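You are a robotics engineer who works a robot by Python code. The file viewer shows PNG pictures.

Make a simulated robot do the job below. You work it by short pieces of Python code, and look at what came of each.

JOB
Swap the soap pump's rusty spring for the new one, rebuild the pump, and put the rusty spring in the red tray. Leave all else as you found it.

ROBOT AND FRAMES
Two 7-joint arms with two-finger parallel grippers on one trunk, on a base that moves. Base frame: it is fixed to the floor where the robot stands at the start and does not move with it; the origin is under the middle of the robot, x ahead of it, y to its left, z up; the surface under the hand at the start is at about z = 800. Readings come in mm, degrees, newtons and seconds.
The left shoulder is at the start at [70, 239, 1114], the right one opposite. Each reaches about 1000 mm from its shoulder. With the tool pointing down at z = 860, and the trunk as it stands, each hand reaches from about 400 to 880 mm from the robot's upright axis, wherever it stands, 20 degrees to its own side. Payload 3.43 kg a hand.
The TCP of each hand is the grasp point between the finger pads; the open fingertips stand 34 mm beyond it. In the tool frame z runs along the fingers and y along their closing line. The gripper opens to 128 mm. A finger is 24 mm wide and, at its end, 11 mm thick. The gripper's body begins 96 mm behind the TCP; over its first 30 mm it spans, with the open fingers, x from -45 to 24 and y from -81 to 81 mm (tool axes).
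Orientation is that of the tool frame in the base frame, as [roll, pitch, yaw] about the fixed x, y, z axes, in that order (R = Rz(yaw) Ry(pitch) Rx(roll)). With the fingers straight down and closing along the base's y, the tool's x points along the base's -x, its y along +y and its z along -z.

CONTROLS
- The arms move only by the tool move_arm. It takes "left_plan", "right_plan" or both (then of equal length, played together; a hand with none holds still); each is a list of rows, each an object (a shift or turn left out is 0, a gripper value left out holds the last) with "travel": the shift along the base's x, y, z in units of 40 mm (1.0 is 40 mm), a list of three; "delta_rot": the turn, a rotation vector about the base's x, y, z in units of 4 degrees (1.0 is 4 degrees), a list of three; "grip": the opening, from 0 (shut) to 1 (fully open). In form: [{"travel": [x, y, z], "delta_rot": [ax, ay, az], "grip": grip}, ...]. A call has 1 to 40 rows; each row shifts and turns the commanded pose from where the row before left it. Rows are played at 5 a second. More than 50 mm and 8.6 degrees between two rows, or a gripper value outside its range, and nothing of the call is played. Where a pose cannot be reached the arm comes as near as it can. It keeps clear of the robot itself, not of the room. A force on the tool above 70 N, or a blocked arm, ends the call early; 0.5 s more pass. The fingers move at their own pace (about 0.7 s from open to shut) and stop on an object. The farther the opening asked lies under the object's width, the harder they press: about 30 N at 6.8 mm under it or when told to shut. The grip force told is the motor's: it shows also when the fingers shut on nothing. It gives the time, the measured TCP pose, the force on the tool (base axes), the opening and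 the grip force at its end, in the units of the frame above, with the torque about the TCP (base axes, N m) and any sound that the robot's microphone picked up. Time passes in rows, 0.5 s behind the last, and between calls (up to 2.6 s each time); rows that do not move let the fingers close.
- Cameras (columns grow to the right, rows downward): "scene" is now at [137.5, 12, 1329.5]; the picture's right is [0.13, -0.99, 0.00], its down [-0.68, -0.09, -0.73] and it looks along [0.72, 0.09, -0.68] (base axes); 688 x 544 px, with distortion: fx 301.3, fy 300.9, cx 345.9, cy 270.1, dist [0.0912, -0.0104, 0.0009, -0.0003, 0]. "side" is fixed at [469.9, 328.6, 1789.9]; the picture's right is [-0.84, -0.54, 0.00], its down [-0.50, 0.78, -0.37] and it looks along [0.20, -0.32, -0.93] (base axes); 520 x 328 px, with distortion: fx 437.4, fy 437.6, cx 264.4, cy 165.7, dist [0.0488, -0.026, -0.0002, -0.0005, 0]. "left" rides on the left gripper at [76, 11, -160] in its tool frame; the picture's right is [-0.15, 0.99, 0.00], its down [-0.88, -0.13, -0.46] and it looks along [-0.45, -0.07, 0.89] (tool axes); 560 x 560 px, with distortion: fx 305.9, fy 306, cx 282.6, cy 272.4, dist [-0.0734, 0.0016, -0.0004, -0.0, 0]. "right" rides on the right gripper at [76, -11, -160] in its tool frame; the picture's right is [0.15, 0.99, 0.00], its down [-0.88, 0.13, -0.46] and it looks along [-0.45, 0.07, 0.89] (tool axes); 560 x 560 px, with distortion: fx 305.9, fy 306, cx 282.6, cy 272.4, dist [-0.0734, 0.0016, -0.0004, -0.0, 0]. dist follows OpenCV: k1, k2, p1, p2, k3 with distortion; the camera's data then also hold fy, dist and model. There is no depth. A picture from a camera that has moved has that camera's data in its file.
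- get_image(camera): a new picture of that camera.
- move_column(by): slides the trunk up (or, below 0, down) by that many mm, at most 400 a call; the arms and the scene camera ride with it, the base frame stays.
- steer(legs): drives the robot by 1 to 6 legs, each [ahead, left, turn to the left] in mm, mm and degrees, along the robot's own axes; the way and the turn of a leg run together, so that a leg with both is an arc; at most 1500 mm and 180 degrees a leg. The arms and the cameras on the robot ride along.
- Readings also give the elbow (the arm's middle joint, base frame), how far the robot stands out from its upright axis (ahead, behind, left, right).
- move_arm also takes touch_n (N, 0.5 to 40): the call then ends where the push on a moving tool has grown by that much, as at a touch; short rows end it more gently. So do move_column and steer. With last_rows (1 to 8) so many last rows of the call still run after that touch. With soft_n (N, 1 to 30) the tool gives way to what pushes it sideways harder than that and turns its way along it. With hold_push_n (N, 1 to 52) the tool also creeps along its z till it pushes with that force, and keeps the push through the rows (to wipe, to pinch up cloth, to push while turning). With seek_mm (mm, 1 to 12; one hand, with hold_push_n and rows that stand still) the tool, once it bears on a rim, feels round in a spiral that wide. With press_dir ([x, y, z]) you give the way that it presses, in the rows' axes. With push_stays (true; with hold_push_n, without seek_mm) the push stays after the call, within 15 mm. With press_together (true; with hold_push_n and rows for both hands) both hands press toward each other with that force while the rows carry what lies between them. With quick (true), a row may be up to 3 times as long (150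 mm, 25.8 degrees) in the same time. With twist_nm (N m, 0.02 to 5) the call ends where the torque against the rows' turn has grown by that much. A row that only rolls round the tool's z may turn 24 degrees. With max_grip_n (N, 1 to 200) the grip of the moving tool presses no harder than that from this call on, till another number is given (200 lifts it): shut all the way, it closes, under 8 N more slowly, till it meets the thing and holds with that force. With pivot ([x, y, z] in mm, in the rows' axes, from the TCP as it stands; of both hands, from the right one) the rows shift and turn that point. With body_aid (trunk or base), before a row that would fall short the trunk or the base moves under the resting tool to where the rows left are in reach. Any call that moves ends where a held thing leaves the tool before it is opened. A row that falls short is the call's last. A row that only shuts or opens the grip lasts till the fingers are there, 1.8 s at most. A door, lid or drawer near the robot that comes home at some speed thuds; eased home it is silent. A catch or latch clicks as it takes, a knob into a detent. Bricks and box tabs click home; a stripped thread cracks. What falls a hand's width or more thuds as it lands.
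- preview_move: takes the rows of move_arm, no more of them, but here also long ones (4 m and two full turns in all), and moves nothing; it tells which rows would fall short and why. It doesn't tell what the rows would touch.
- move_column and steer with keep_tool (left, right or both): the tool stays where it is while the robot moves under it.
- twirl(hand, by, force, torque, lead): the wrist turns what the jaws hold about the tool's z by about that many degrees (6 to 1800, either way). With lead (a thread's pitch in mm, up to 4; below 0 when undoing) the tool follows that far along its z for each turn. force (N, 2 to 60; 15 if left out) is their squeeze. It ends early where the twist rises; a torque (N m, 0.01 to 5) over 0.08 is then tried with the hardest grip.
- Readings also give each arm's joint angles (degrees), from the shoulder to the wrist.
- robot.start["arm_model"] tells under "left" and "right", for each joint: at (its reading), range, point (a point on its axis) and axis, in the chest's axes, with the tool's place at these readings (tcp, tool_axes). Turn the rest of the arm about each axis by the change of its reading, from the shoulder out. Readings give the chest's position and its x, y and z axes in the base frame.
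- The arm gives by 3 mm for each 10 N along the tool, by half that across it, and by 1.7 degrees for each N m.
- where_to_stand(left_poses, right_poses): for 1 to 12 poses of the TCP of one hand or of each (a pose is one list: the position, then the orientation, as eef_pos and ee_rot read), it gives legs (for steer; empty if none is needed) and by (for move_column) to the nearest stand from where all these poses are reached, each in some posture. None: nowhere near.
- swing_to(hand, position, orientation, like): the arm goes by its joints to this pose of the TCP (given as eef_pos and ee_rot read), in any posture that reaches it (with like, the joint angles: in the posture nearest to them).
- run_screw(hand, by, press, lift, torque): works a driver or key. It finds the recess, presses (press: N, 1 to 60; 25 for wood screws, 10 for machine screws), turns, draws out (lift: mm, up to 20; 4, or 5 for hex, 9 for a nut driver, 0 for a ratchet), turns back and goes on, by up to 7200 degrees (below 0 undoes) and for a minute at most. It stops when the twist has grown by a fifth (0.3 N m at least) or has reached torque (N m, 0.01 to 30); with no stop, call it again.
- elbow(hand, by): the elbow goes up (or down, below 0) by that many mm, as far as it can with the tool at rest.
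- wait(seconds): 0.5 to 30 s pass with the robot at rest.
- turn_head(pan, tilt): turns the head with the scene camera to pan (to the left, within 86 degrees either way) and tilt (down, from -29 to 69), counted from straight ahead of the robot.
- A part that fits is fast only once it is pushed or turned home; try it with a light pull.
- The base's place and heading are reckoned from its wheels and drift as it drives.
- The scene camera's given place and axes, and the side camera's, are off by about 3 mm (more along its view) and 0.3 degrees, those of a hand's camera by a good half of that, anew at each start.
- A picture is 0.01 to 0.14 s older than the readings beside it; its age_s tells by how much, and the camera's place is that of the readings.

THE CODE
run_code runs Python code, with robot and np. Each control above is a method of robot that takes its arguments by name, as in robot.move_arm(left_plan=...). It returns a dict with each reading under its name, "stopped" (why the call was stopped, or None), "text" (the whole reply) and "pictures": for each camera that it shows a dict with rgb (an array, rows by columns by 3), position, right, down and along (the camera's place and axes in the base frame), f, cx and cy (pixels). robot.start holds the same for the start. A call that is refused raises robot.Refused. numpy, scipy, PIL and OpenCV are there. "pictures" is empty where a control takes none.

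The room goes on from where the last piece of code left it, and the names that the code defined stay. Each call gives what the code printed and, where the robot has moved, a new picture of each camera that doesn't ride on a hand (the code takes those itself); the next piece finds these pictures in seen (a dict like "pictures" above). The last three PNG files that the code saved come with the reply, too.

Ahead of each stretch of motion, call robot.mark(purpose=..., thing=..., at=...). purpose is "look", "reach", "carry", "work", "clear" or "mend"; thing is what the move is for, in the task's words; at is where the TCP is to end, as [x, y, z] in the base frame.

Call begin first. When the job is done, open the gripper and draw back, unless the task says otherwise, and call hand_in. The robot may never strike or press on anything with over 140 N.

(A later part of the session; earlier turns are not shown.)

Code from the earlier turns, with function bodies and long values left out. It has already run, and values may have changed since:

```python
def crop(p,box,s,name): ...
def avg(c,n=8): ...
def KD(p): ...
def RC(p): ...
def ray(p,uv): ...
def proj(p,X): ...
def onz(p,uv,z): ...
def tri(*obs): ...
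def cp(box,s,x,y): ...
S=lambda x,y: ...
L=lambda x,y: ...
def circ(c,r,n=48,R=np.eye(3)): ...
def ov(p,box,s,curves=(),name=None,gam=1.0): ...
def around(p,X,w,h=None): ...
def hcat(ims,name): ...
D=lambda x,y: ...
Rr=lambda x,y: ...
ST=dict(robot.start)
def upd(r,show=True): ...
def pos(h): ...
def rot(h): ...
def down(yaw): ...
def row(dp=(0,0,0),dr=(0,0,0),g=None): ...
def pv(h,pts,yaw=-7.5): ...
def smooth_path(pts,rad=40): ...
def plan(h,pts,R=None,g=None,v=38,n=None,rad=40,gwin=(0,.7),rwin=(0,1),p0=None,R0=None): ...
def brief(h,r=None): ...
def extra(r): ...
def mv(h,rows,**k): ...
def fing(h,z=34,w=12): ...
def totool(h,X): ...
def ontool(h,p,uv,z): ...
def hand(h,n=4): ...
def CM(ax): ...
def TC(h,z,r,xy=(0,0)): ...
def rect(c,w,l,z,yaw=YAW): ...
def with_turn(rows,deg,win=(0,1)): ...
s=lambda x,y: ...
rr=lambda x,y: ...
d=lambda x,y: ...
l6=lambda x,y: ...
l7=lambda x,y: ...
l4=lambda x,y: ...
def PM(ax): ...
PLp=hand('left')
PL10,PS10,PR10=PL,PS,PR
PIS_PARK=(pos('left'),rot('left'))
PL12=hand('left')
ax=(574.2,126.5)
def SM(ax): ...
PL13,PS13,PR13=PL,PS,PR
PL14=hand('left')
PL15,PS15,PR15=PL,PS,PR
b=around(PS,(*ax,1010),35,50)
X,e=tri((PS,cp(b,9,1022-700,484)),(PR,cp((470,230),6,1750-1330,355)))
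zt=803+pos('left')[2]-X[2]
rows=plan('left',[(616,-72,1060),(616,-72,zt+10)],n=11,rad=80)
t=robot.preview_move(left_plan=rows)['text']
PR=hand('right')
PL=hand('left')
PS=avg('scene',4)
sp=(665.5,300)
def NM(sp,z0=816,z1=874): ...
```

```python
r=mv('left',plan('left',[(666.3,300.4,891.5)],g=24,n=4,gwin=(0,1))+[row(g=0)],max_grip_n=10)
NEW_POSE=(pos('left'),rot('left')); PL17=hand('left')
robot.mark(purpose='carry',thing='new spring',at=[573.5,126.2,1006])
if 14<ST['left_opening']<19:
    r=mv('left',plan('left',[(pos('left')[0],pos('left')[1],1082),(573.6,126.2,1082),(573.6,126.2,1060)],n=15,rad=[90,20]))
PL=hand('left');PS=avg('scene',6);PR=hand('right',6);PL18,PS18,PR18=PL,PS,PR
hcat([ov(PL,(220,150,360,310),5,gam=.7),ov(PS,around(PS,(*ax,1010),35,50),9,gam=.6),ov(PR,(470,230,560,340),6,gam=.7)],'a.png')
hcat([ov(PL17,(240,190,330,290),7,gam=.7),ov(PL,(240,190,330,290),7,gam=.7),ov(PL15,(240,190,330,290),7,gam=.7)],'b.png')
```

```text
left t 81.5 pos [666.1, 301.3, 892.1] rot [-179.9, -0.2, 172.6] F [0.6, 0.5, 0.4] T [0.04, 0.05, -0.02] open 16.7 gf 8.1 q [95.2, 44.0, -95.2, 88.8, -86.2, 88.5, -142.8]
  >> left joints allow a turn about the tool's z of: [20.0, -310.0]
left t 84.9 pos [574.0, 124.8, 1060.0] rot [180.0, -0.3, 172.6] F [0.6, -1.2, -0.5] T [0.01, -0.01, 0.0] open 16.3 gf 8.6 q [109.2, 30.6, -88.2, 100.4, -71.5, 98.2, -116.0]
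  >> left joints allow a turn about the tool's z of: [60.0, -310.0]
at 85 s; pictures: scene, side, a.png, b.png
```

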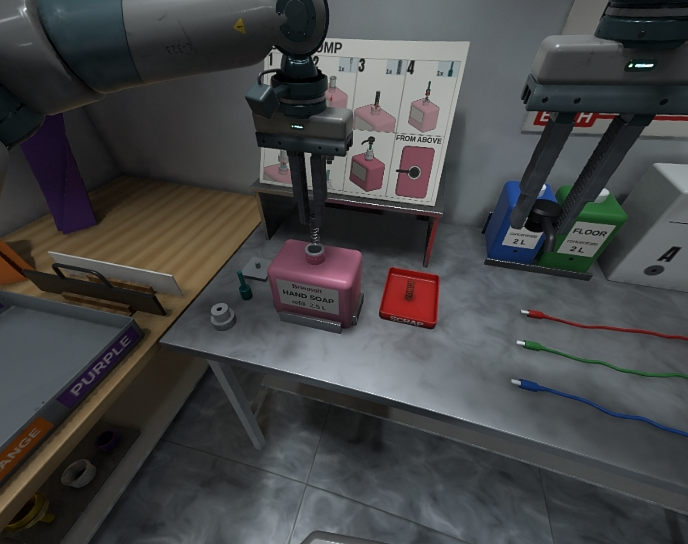

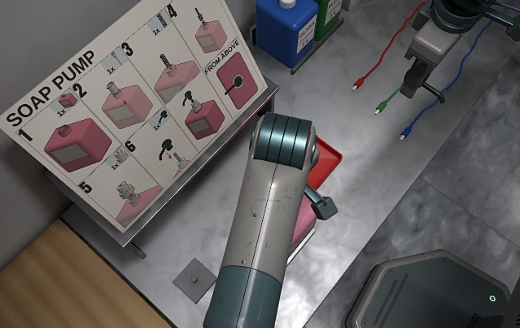

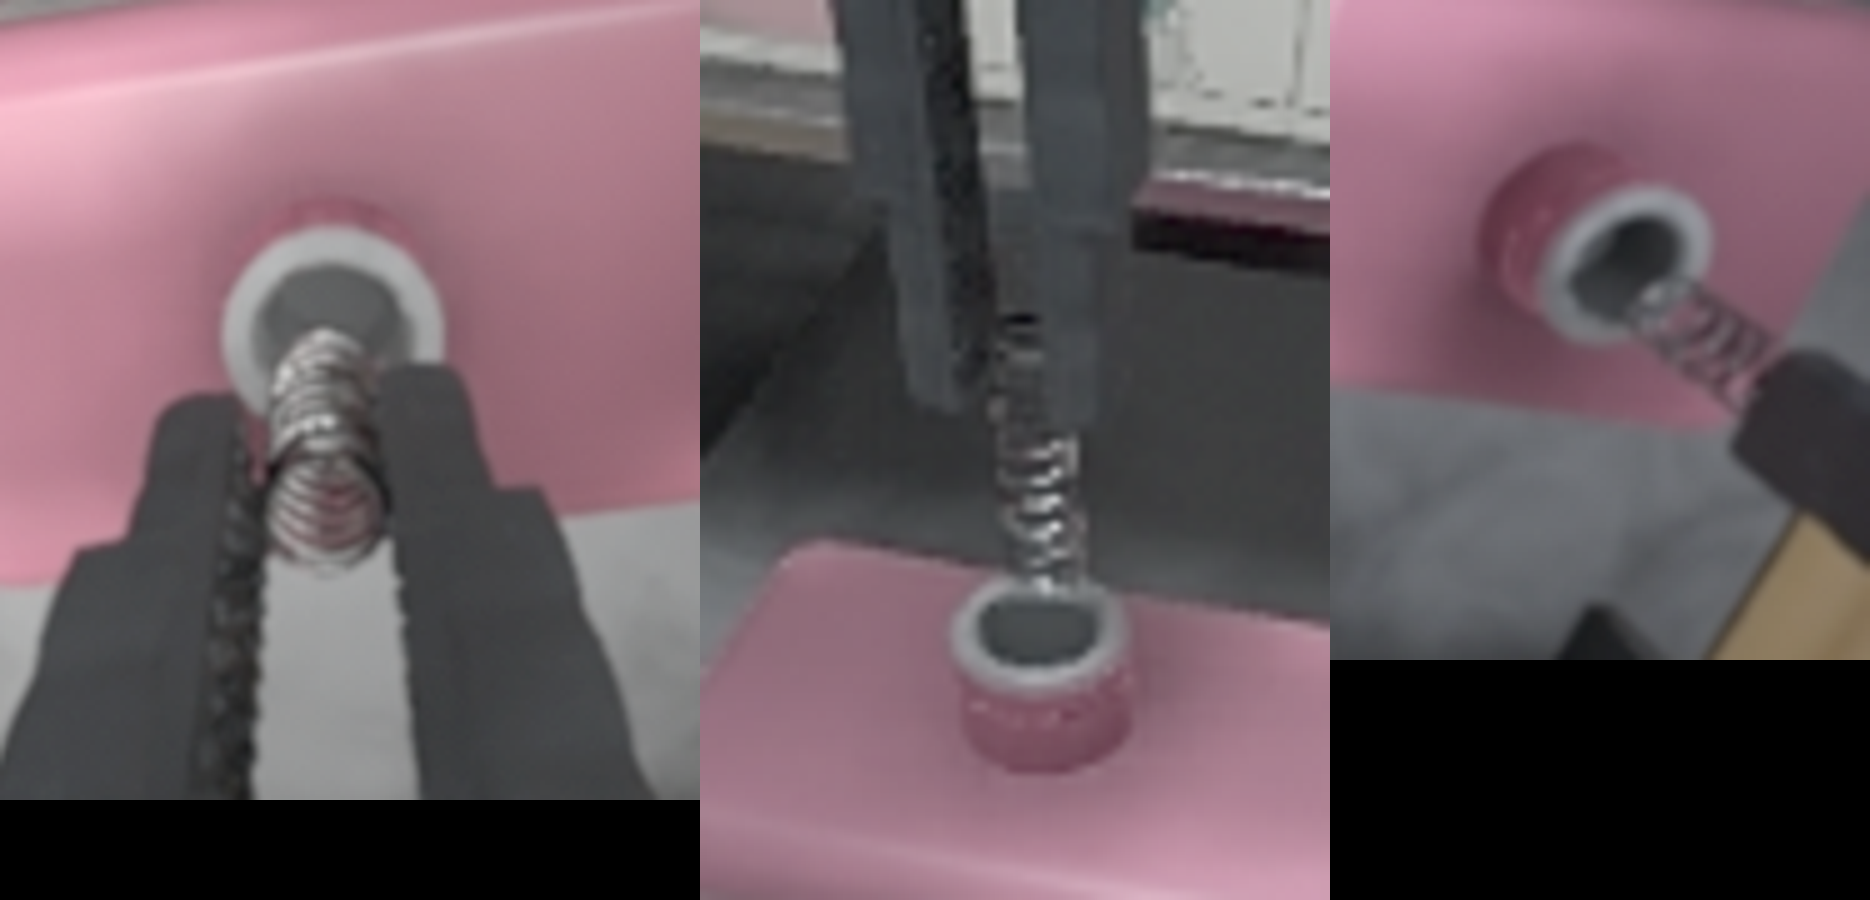

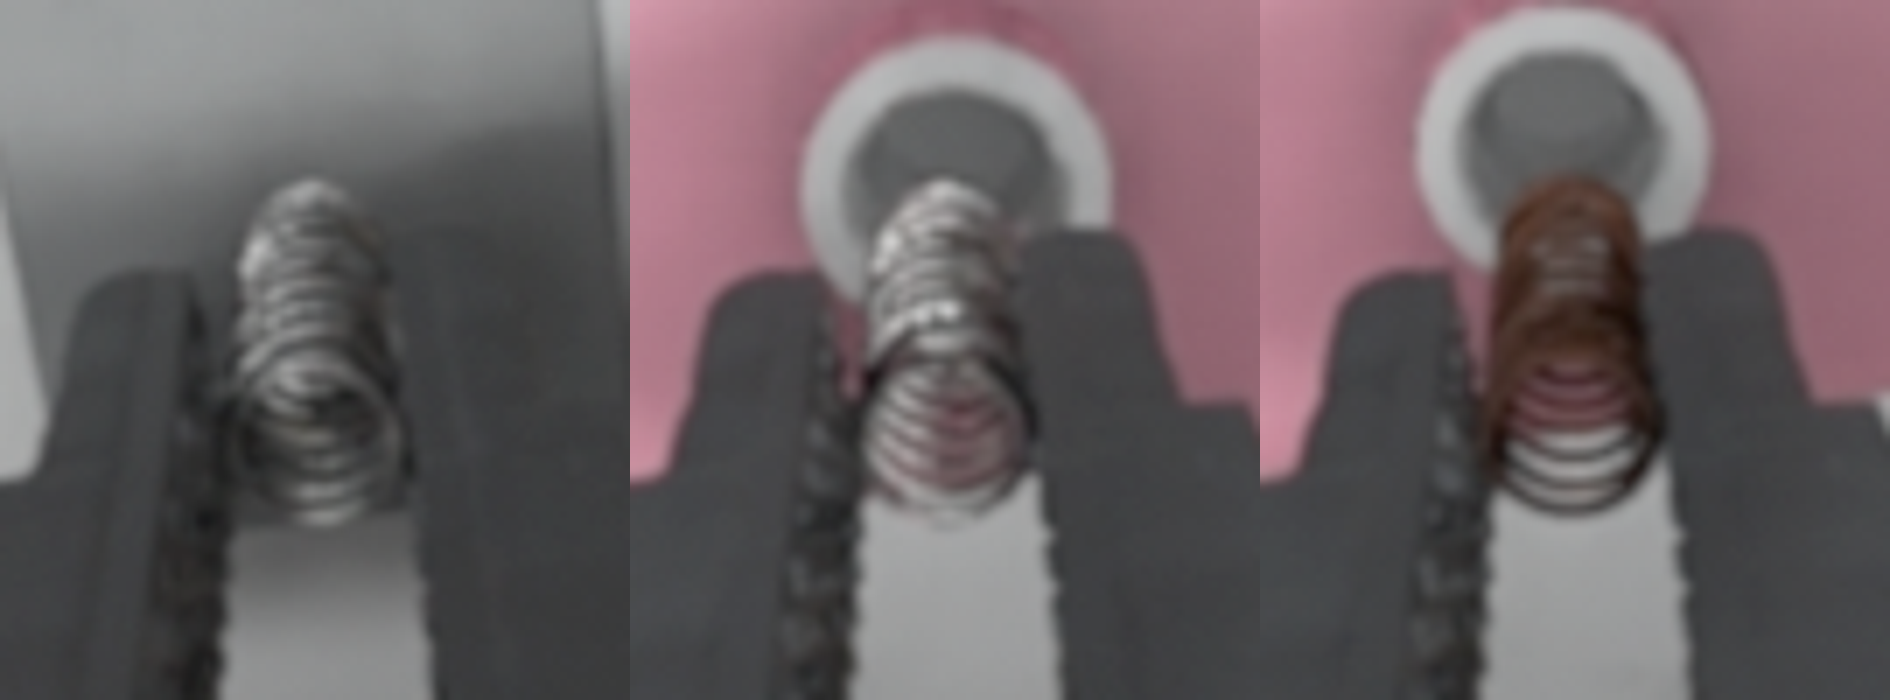

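```python
b=around(PS,(*ax,1010),35,50)
print('bottom',tri((PS,cp(b,9,1047-700,578)),(PR,cp((470,230),6,1668-1330,312))))
print('rim',tri((PS,cp(b,9,1039-700,632)),(PR,cp((470,230),6,1628-1330,266))))
print('rimL',onz(PL,cp((220,150),5,333,332),966))
c=(574.6,126.2)
Cc=[circ((*c,981),8),circ((*c,1000),8),circ((573.3,127.6,966),13.5),circ((573.3,127.6,966),19.5)]
hcat([ov(PS,around(PS,(*ax,985),20,25),16,Cc,gam=.7),ov(PR,(495,250,555,310),14,Cc,gam=.8)],'a.png')
```

```text
bottom (array([575.48, 125.62, 979.86]), [1.4, 1.4])
rim (array([573.34, 127.3 , 965.27]), [0.1, 0.1])
rimL [571.51 126.95 966.  ]
at 85 s; pictures: a.png
```

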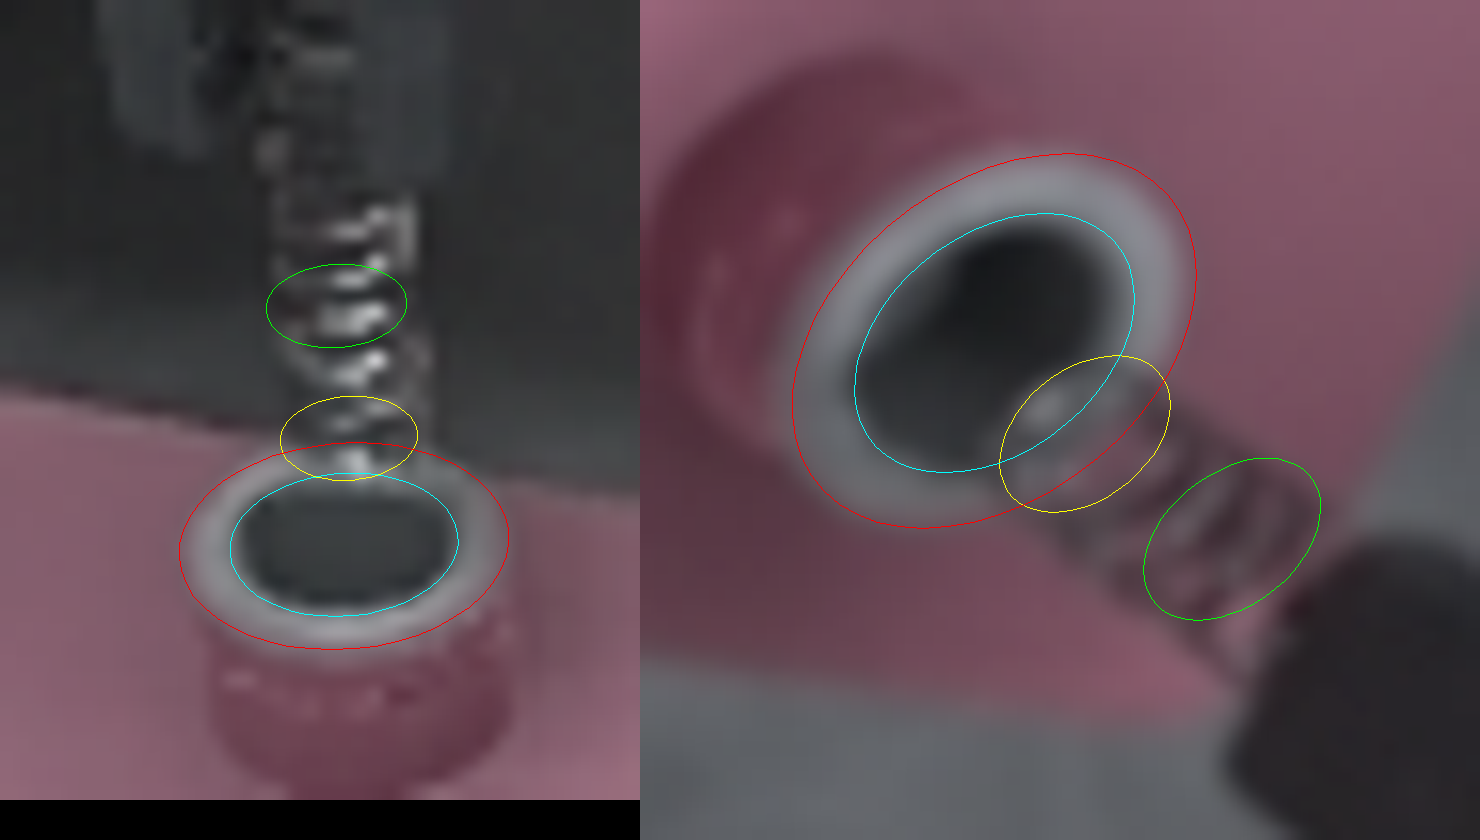

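```python
r=mv('left',[row((-1.4,1.0,-4)),row((-0.6,0.4,-8)),row((0,0,-12)),row((0,0,-12)),row((0,0,-7))])
PL=hand('left');PS=avg('scene',6);PR=hand('right',6);PL19,PS19,PR19=PL,PS,PR
c=(573.3,127.4)
Cc=[circ((*c,966),8),circ((*c,980),8),circ((*c,965.5),19.5)]
hcat([ov(PL,(240,190,330,290),7,gam=.7),ov(PS,around(PS,(*ax,975),20,25),12,Cc,gam=.7),ov(PR,(495,250,555,310),12,Cc,gam=.7)],'a.png')
hcat([ov(PL,(240,190,330,290),9,gam=.7),ov(PL14,(240,190,330,290),9,gam=.7)],'b.png')
```

```text
left t 86.4 pos [570.7, 126.6, 1017.4] rot [-179.9, -0.3, 172.6] F [1.5, -0.5, 0.5] T [0.05, 0.0, 0.03] open 16.3 gf 9.1 q [106.7, 31.7, -90.7, 103.5, -74.2, 94.5, -115.1]
  >> left joints allow a turn about the tool's z of: [60.0, -310.0]
at 86 s; pictures: scene, side, a.png, b.png
```

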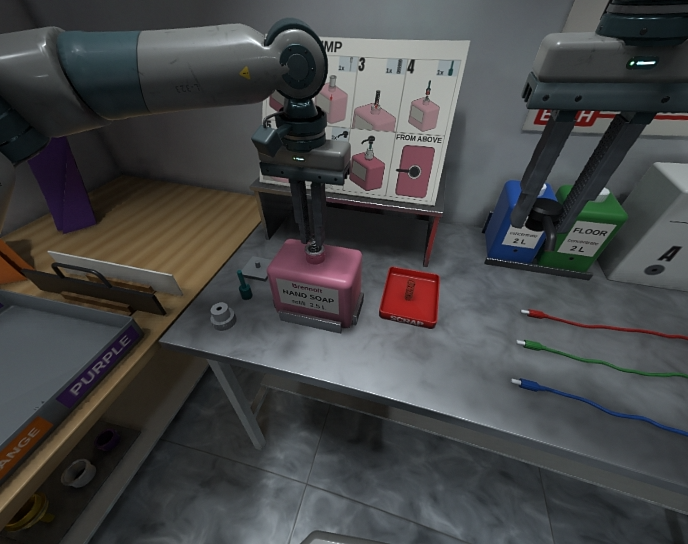

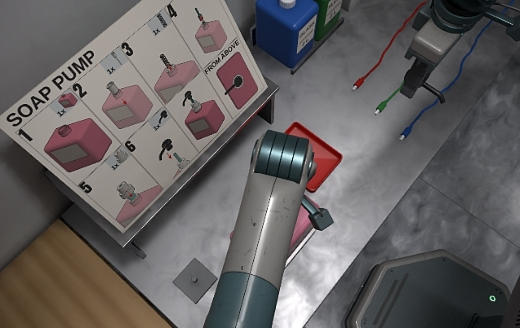

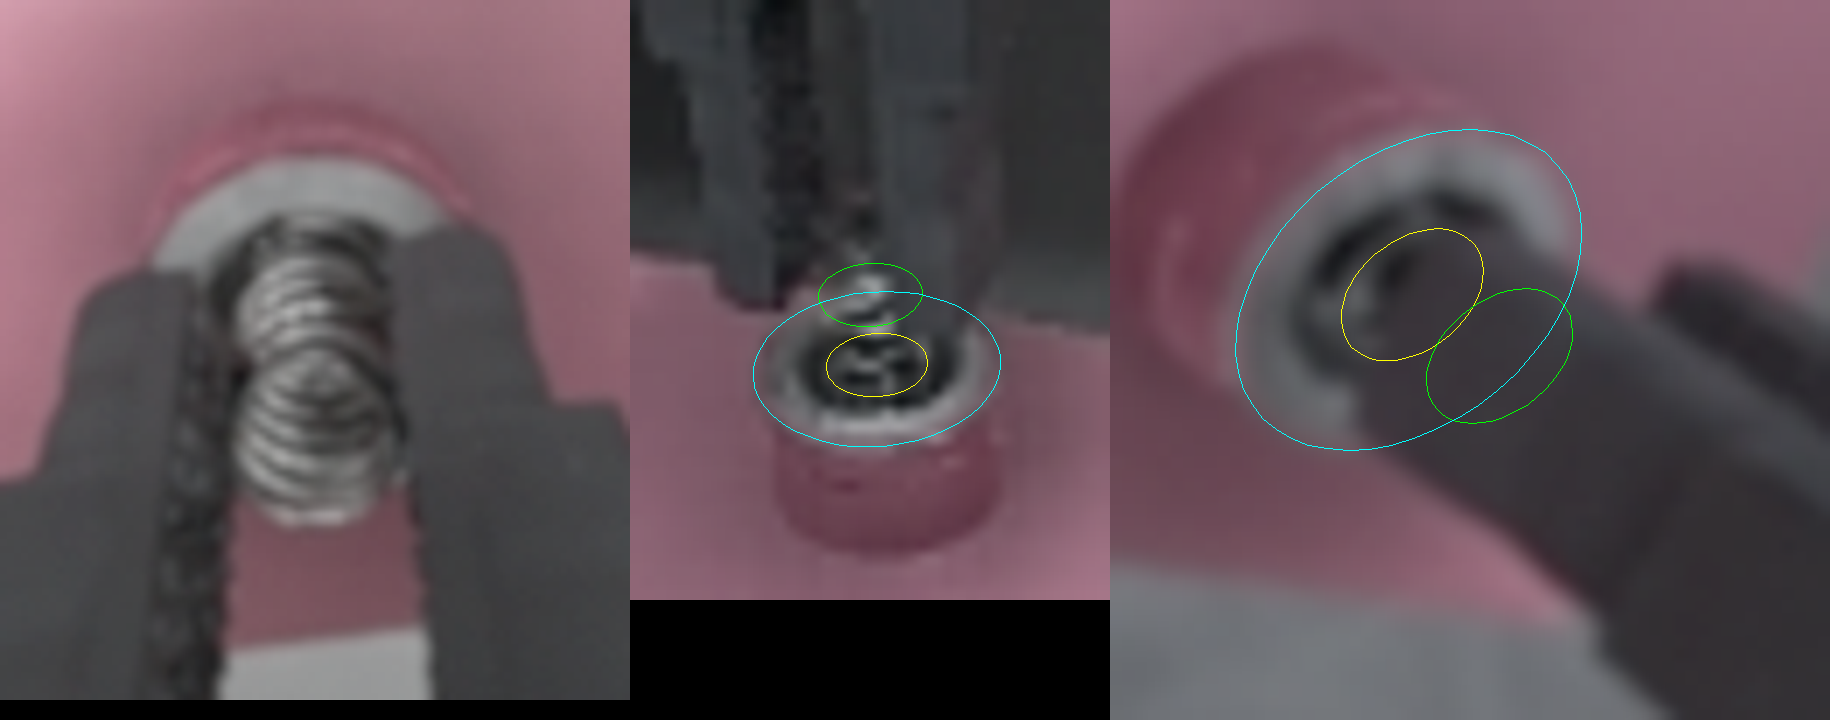

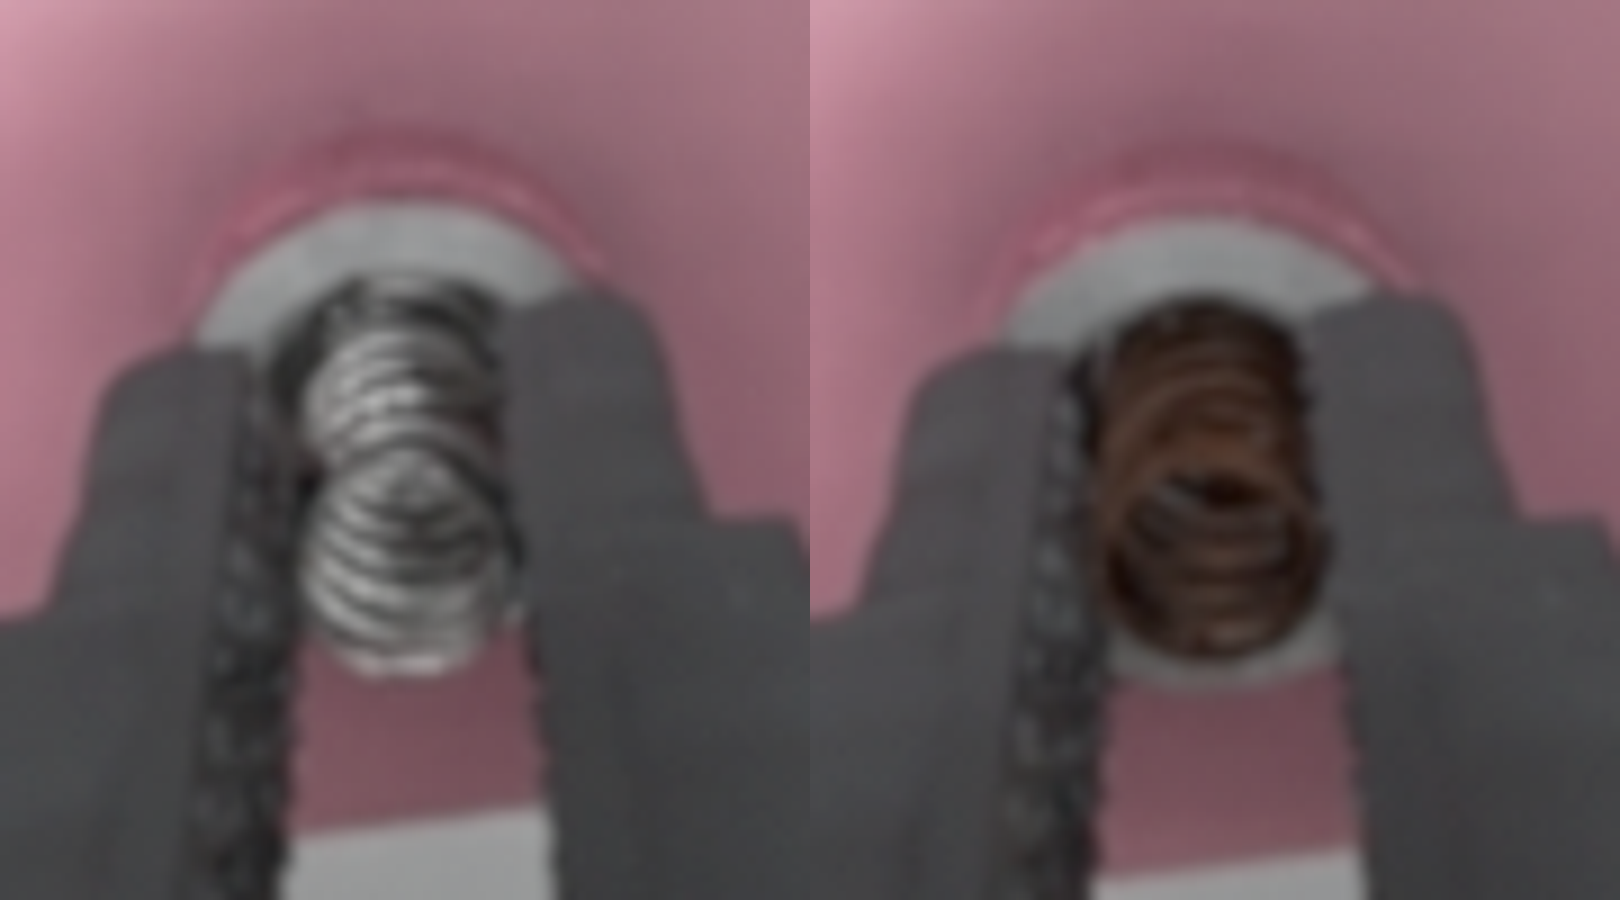

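```python
r=mv('left',[row((0.5,0,-2.5)),row((0.4,0,-2.5))]+[row((0,0,-1.5))]*7,touch_n=1.5)
PL=hand('left');PL20=PL
hcat([ov(PL,(240,190,330,290),9,gam=.7),ov(PL14,(240,190,330,290),9,gam=.7)],'b.png')
```

```text
left t 88.3 pos [571.6, 126.0, 1007.8] rot [-179.9, -0.3, 172.6] F [-0.1, -0.1, -0.2] T [0.03, -0.01, 0.0] open 16.3 gf 8.9 q [105.7, 31.7, -91.0, 103.7, -75.1, 93.9, -115.0]
  >> left joints allow a turn about the tool's z of: [60.0, -310.0]
  >> stopped in row 7 (left hand): the force on the tool changed by as much as was asked; the commanded pose now lies on the row's line, as far along as the tool got
at 88 s; pictures: scene, side, b.png
```

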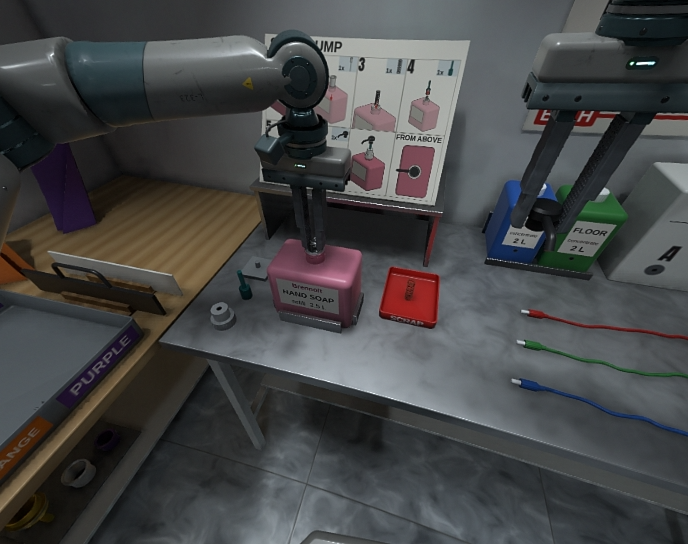

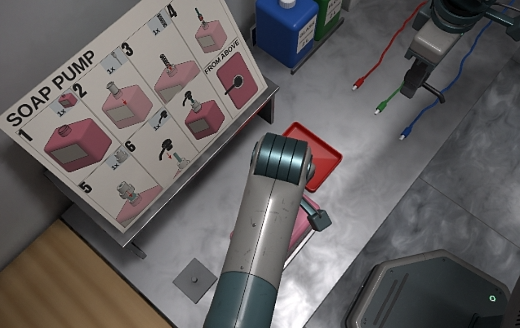

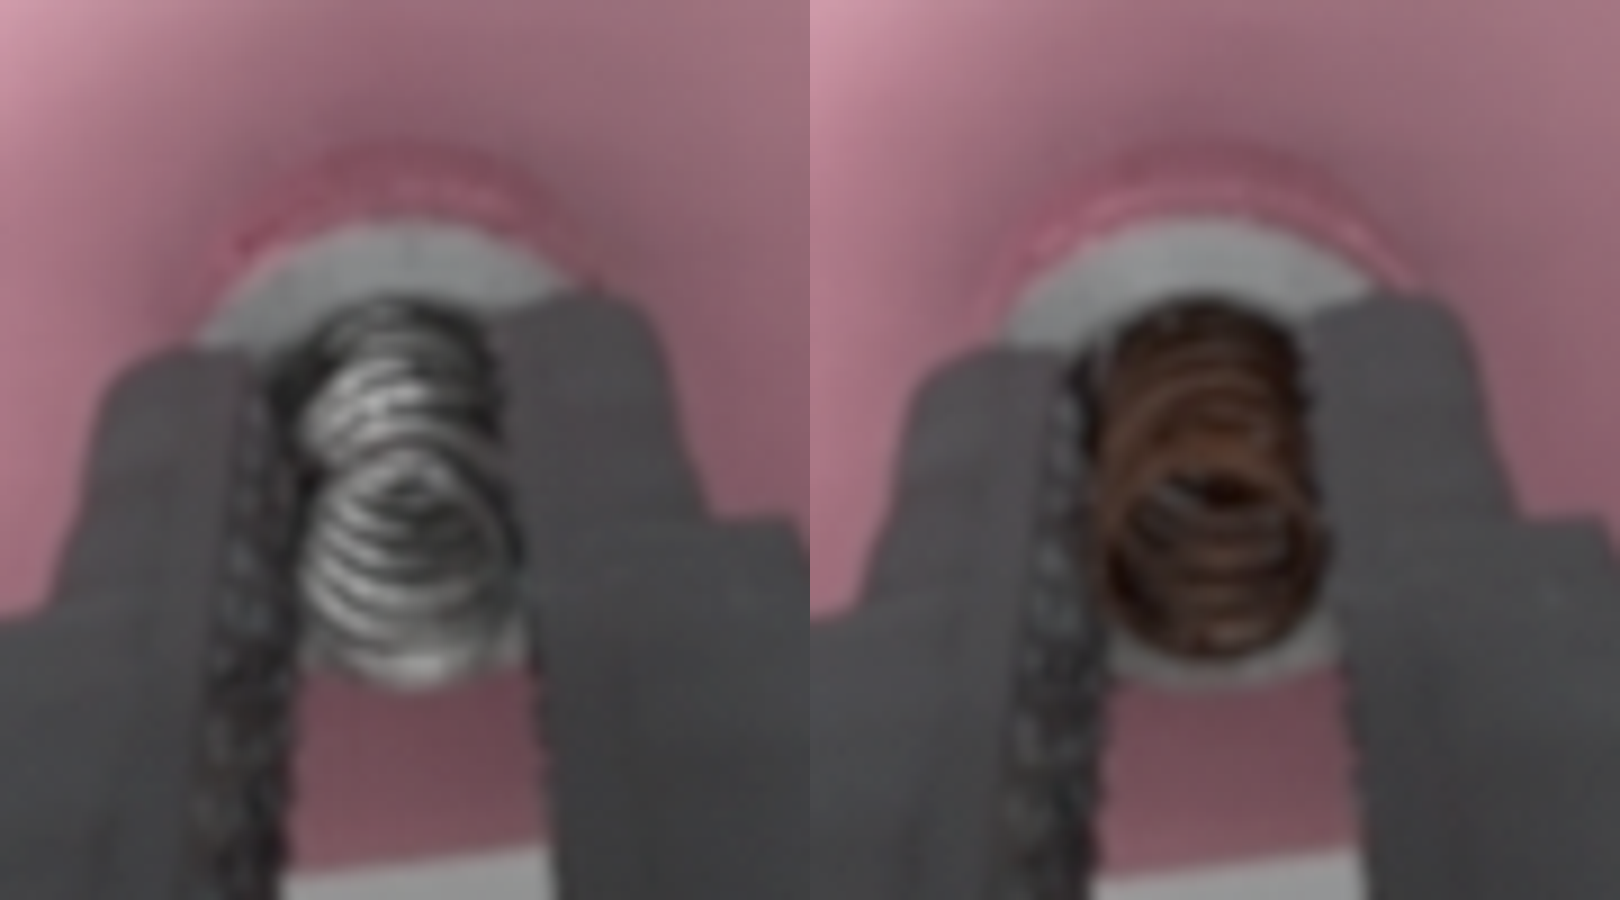

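```python
robot.mark(purpose='clear',thing='new spring',at=[572,126,1040])
r=mv('left',[row(g=36)])
PL21=hand('left');P21=(pos('left'),rot('left'))
robot.mark(purpose='reach',thing='pump piston',at=list(PIS_PARK[0]))
p=PIS_PARK[0]
r=mv('left',plan('left',[(571.6,126,1050),(p[0],p[1],1050),p+[0,0,2]],n=13,rad=[30,90]))
PL=hand('left');PS=avg('scene',6);PR=hand('right',6);PD=avg('side',6);PL22,PS22,PR22,PD22=PL,PS,PR,PD
hcat([ov(PL21,(240,190,330,290),8,gam=.7),ov(PL13,(240,190,330,290),8,gam=.7)],'a.png')
hcat([ov(PL,(240,190,330,290),8,gam=.7),ov(PL12,(240,190,330,290),8,gam=.7)],'b.png')
Cc=[circ((*c,986),8),circ((*c,965.5),19.5)]
hcat([ov(PS,around(PS,(*ax,975),20,25),12,Cc,gam=.7),ov(PR,(495,250,555,310),12,Cc,gam=.7),ov(PD,around(PD,(*ax,975),20,25),12,Cc,gam=.7)],'c.png')
```

```text
left t 89.0 pos [572.4, 127.4, 1007.3] rot [-179.9, -0.4, 172.7] F [0.2, 0.3, 0.0] T [-0.03, 0.03, 0.0] open 36.3 gf 0.2 q [105.7, 31.7, -90.9, 103.7, -75.1, 93.9, -115.1]
  >> left joints allow a turn about the tool's z of: [60.0, -310.0]
left t 91.9 pos [578.4, 296.0, 880.0] rot [-179.8, 0.0, 172.6] F [-0.2, -1.6, -0.2] T [-0.02, 0.02, 0.0] open 36.3 gf 0.2 q [94.6, 52.1, -95.2, 108.3, -87.9, 87.3, -131.4]
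  >> left joints allow a turn about the tool's z of: [40.0, -300.0]
at 92 s; pictures: scene, side, a.png, b.png, c.png
```

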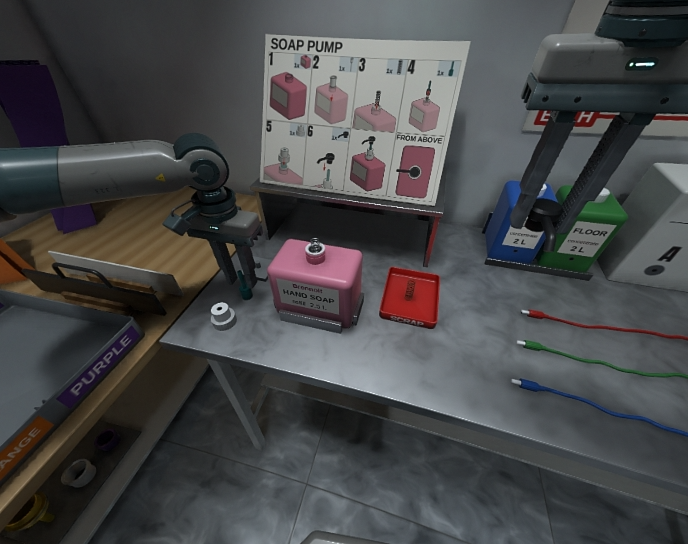

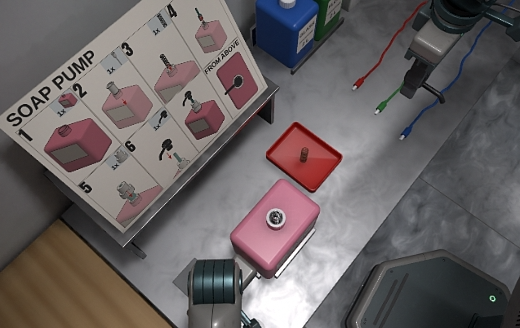

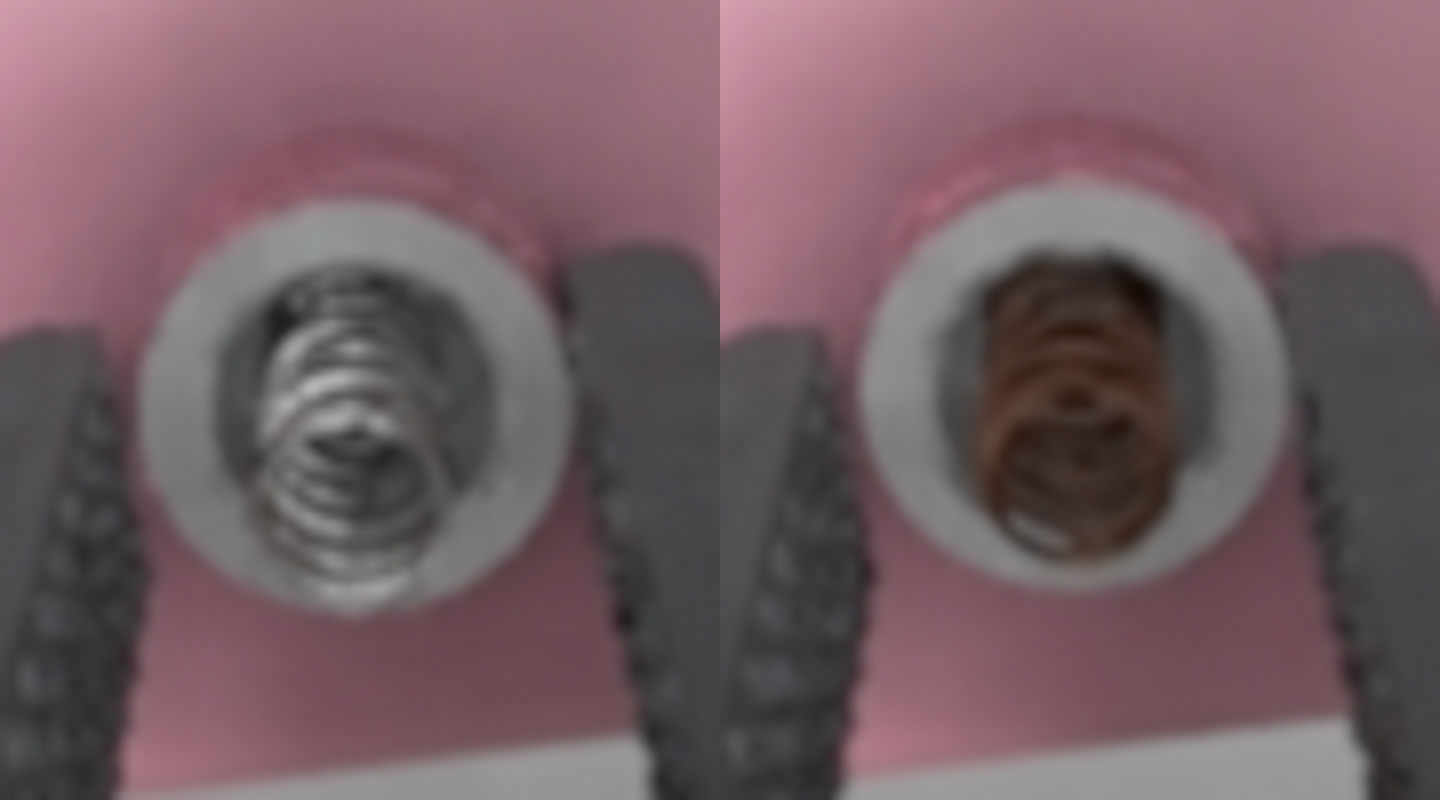

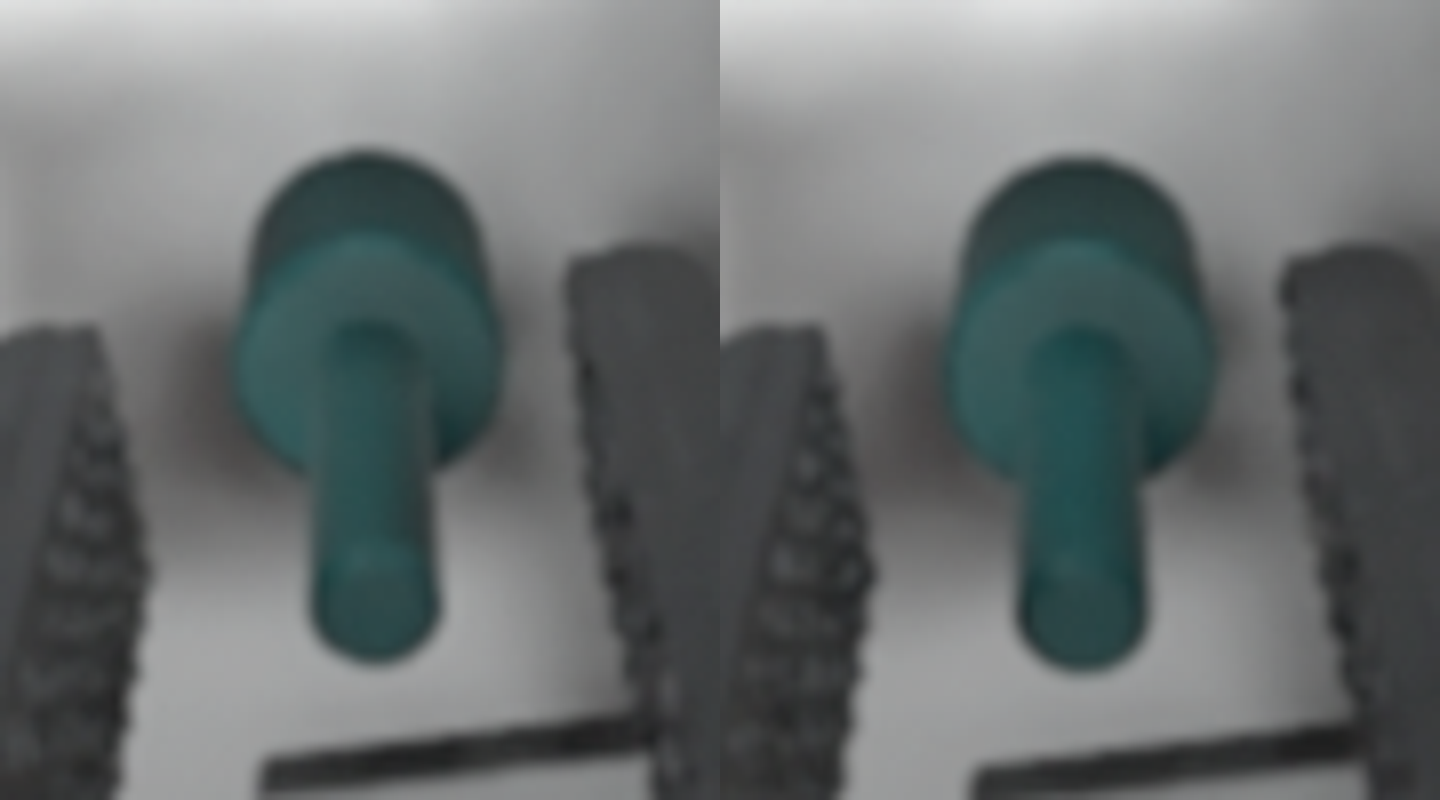

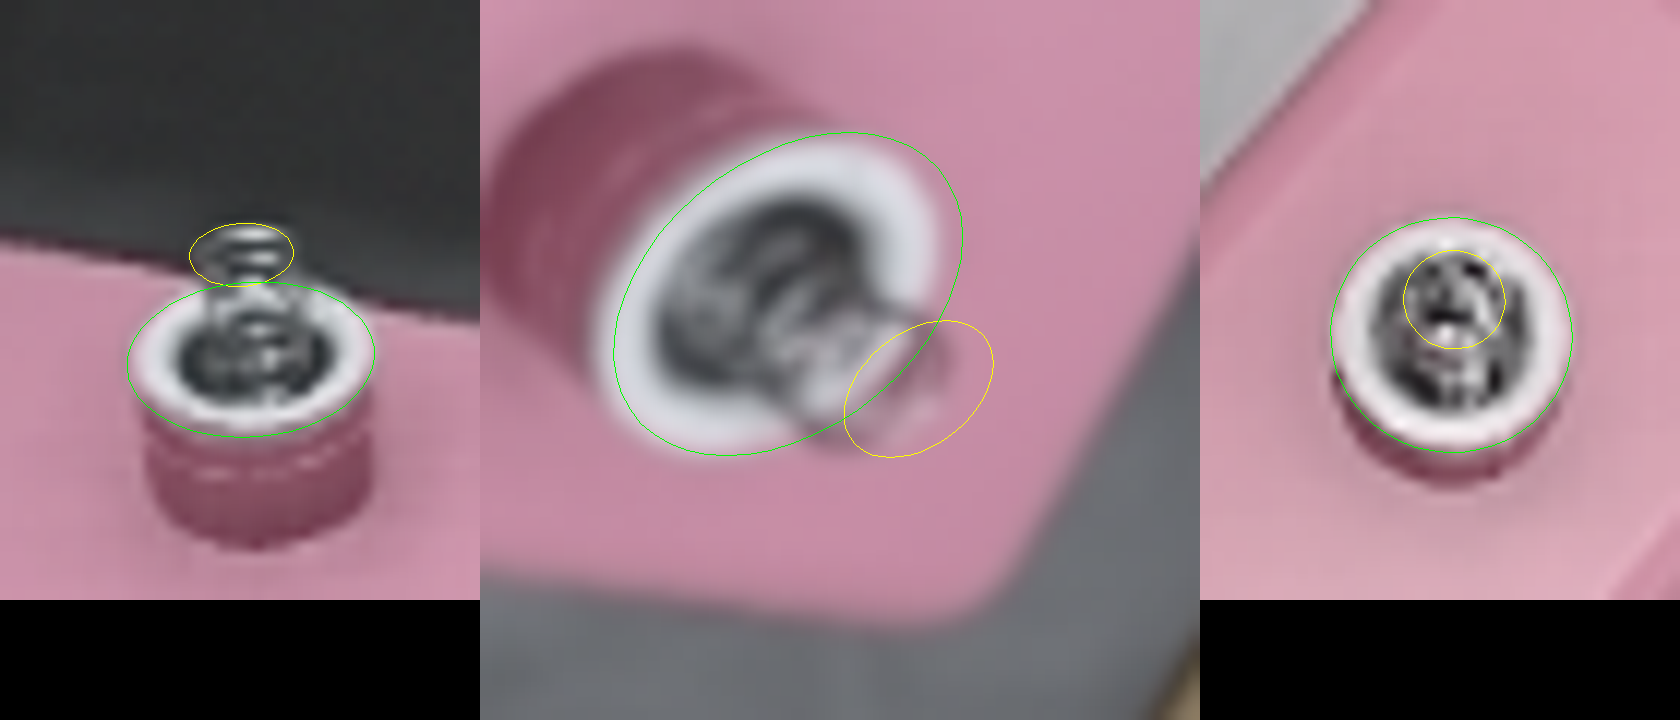

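```python
r=mv('left',[row((-0.2,0.9,-0.5),g=18),row(g=0)],max_grip_n=20)
PL23=hand('left')
robot.mark(purpose='carry',thing='pump piston',at=[573,126.3,1040])
p=pos('left')
if 7<ST['left_opening']<11:
    r=mv('left',plan('left',[(p[0],p[1],1098),(573,126.3,1098),(573,126.3,1074)],n=14,rad=[90,22]))
PL=hand('left');PS=avg('scene',6);PR=hand('right',6);PL24,PS24,PR24=PL,PS,PR
hcat([ov(PL,(240,170,330,290),7,gam=.7),ov(PL10,(240,170,330,290),7,gam=.7),ov(PLp,(240,170,330,290),7,gam=.7)],'a.png')
Cc=[circ((*c,995),12),circ((*c,1025),12),circ((*c,965.5),19.5)]
hcat([ov(PS,(295,205,340,270),14,Cc,gam=.7),ov(PR,(490,245,560,315),13,Cc,gam=.7)],'b.png')
```

```text
left t 93.8 pos [578.7, 298.1, 879.2] rot [-179.7, -0.2, 172.6] F [0.8, 0.0, -0.8] T [0.0, -0.01, -0.01] open 8.8 gf 21.3 q [94.4, 52.1, -95.2, 108.1, -87.8, 87.3, -131.6]
  >> left joints allow a turn about the tool's z of: [40.0, -300.0]
left t 97.0 pos [572.7, 122.8, 1075.9] rot [-179.7, -0.2, 172.6] F [-0.2, -0.1, 0.0] T [-0.02, 0.05, 0.03] open 8.8 gf 20.9 q [110.8, 30.3, -88.2, 99.4, -70.0, 98.7, -116.4]
  >> left joints allow a turn about the tool's z of: [60.0, -320.0]
at 97 s; pictures: scene, side, a.png, b.png
```

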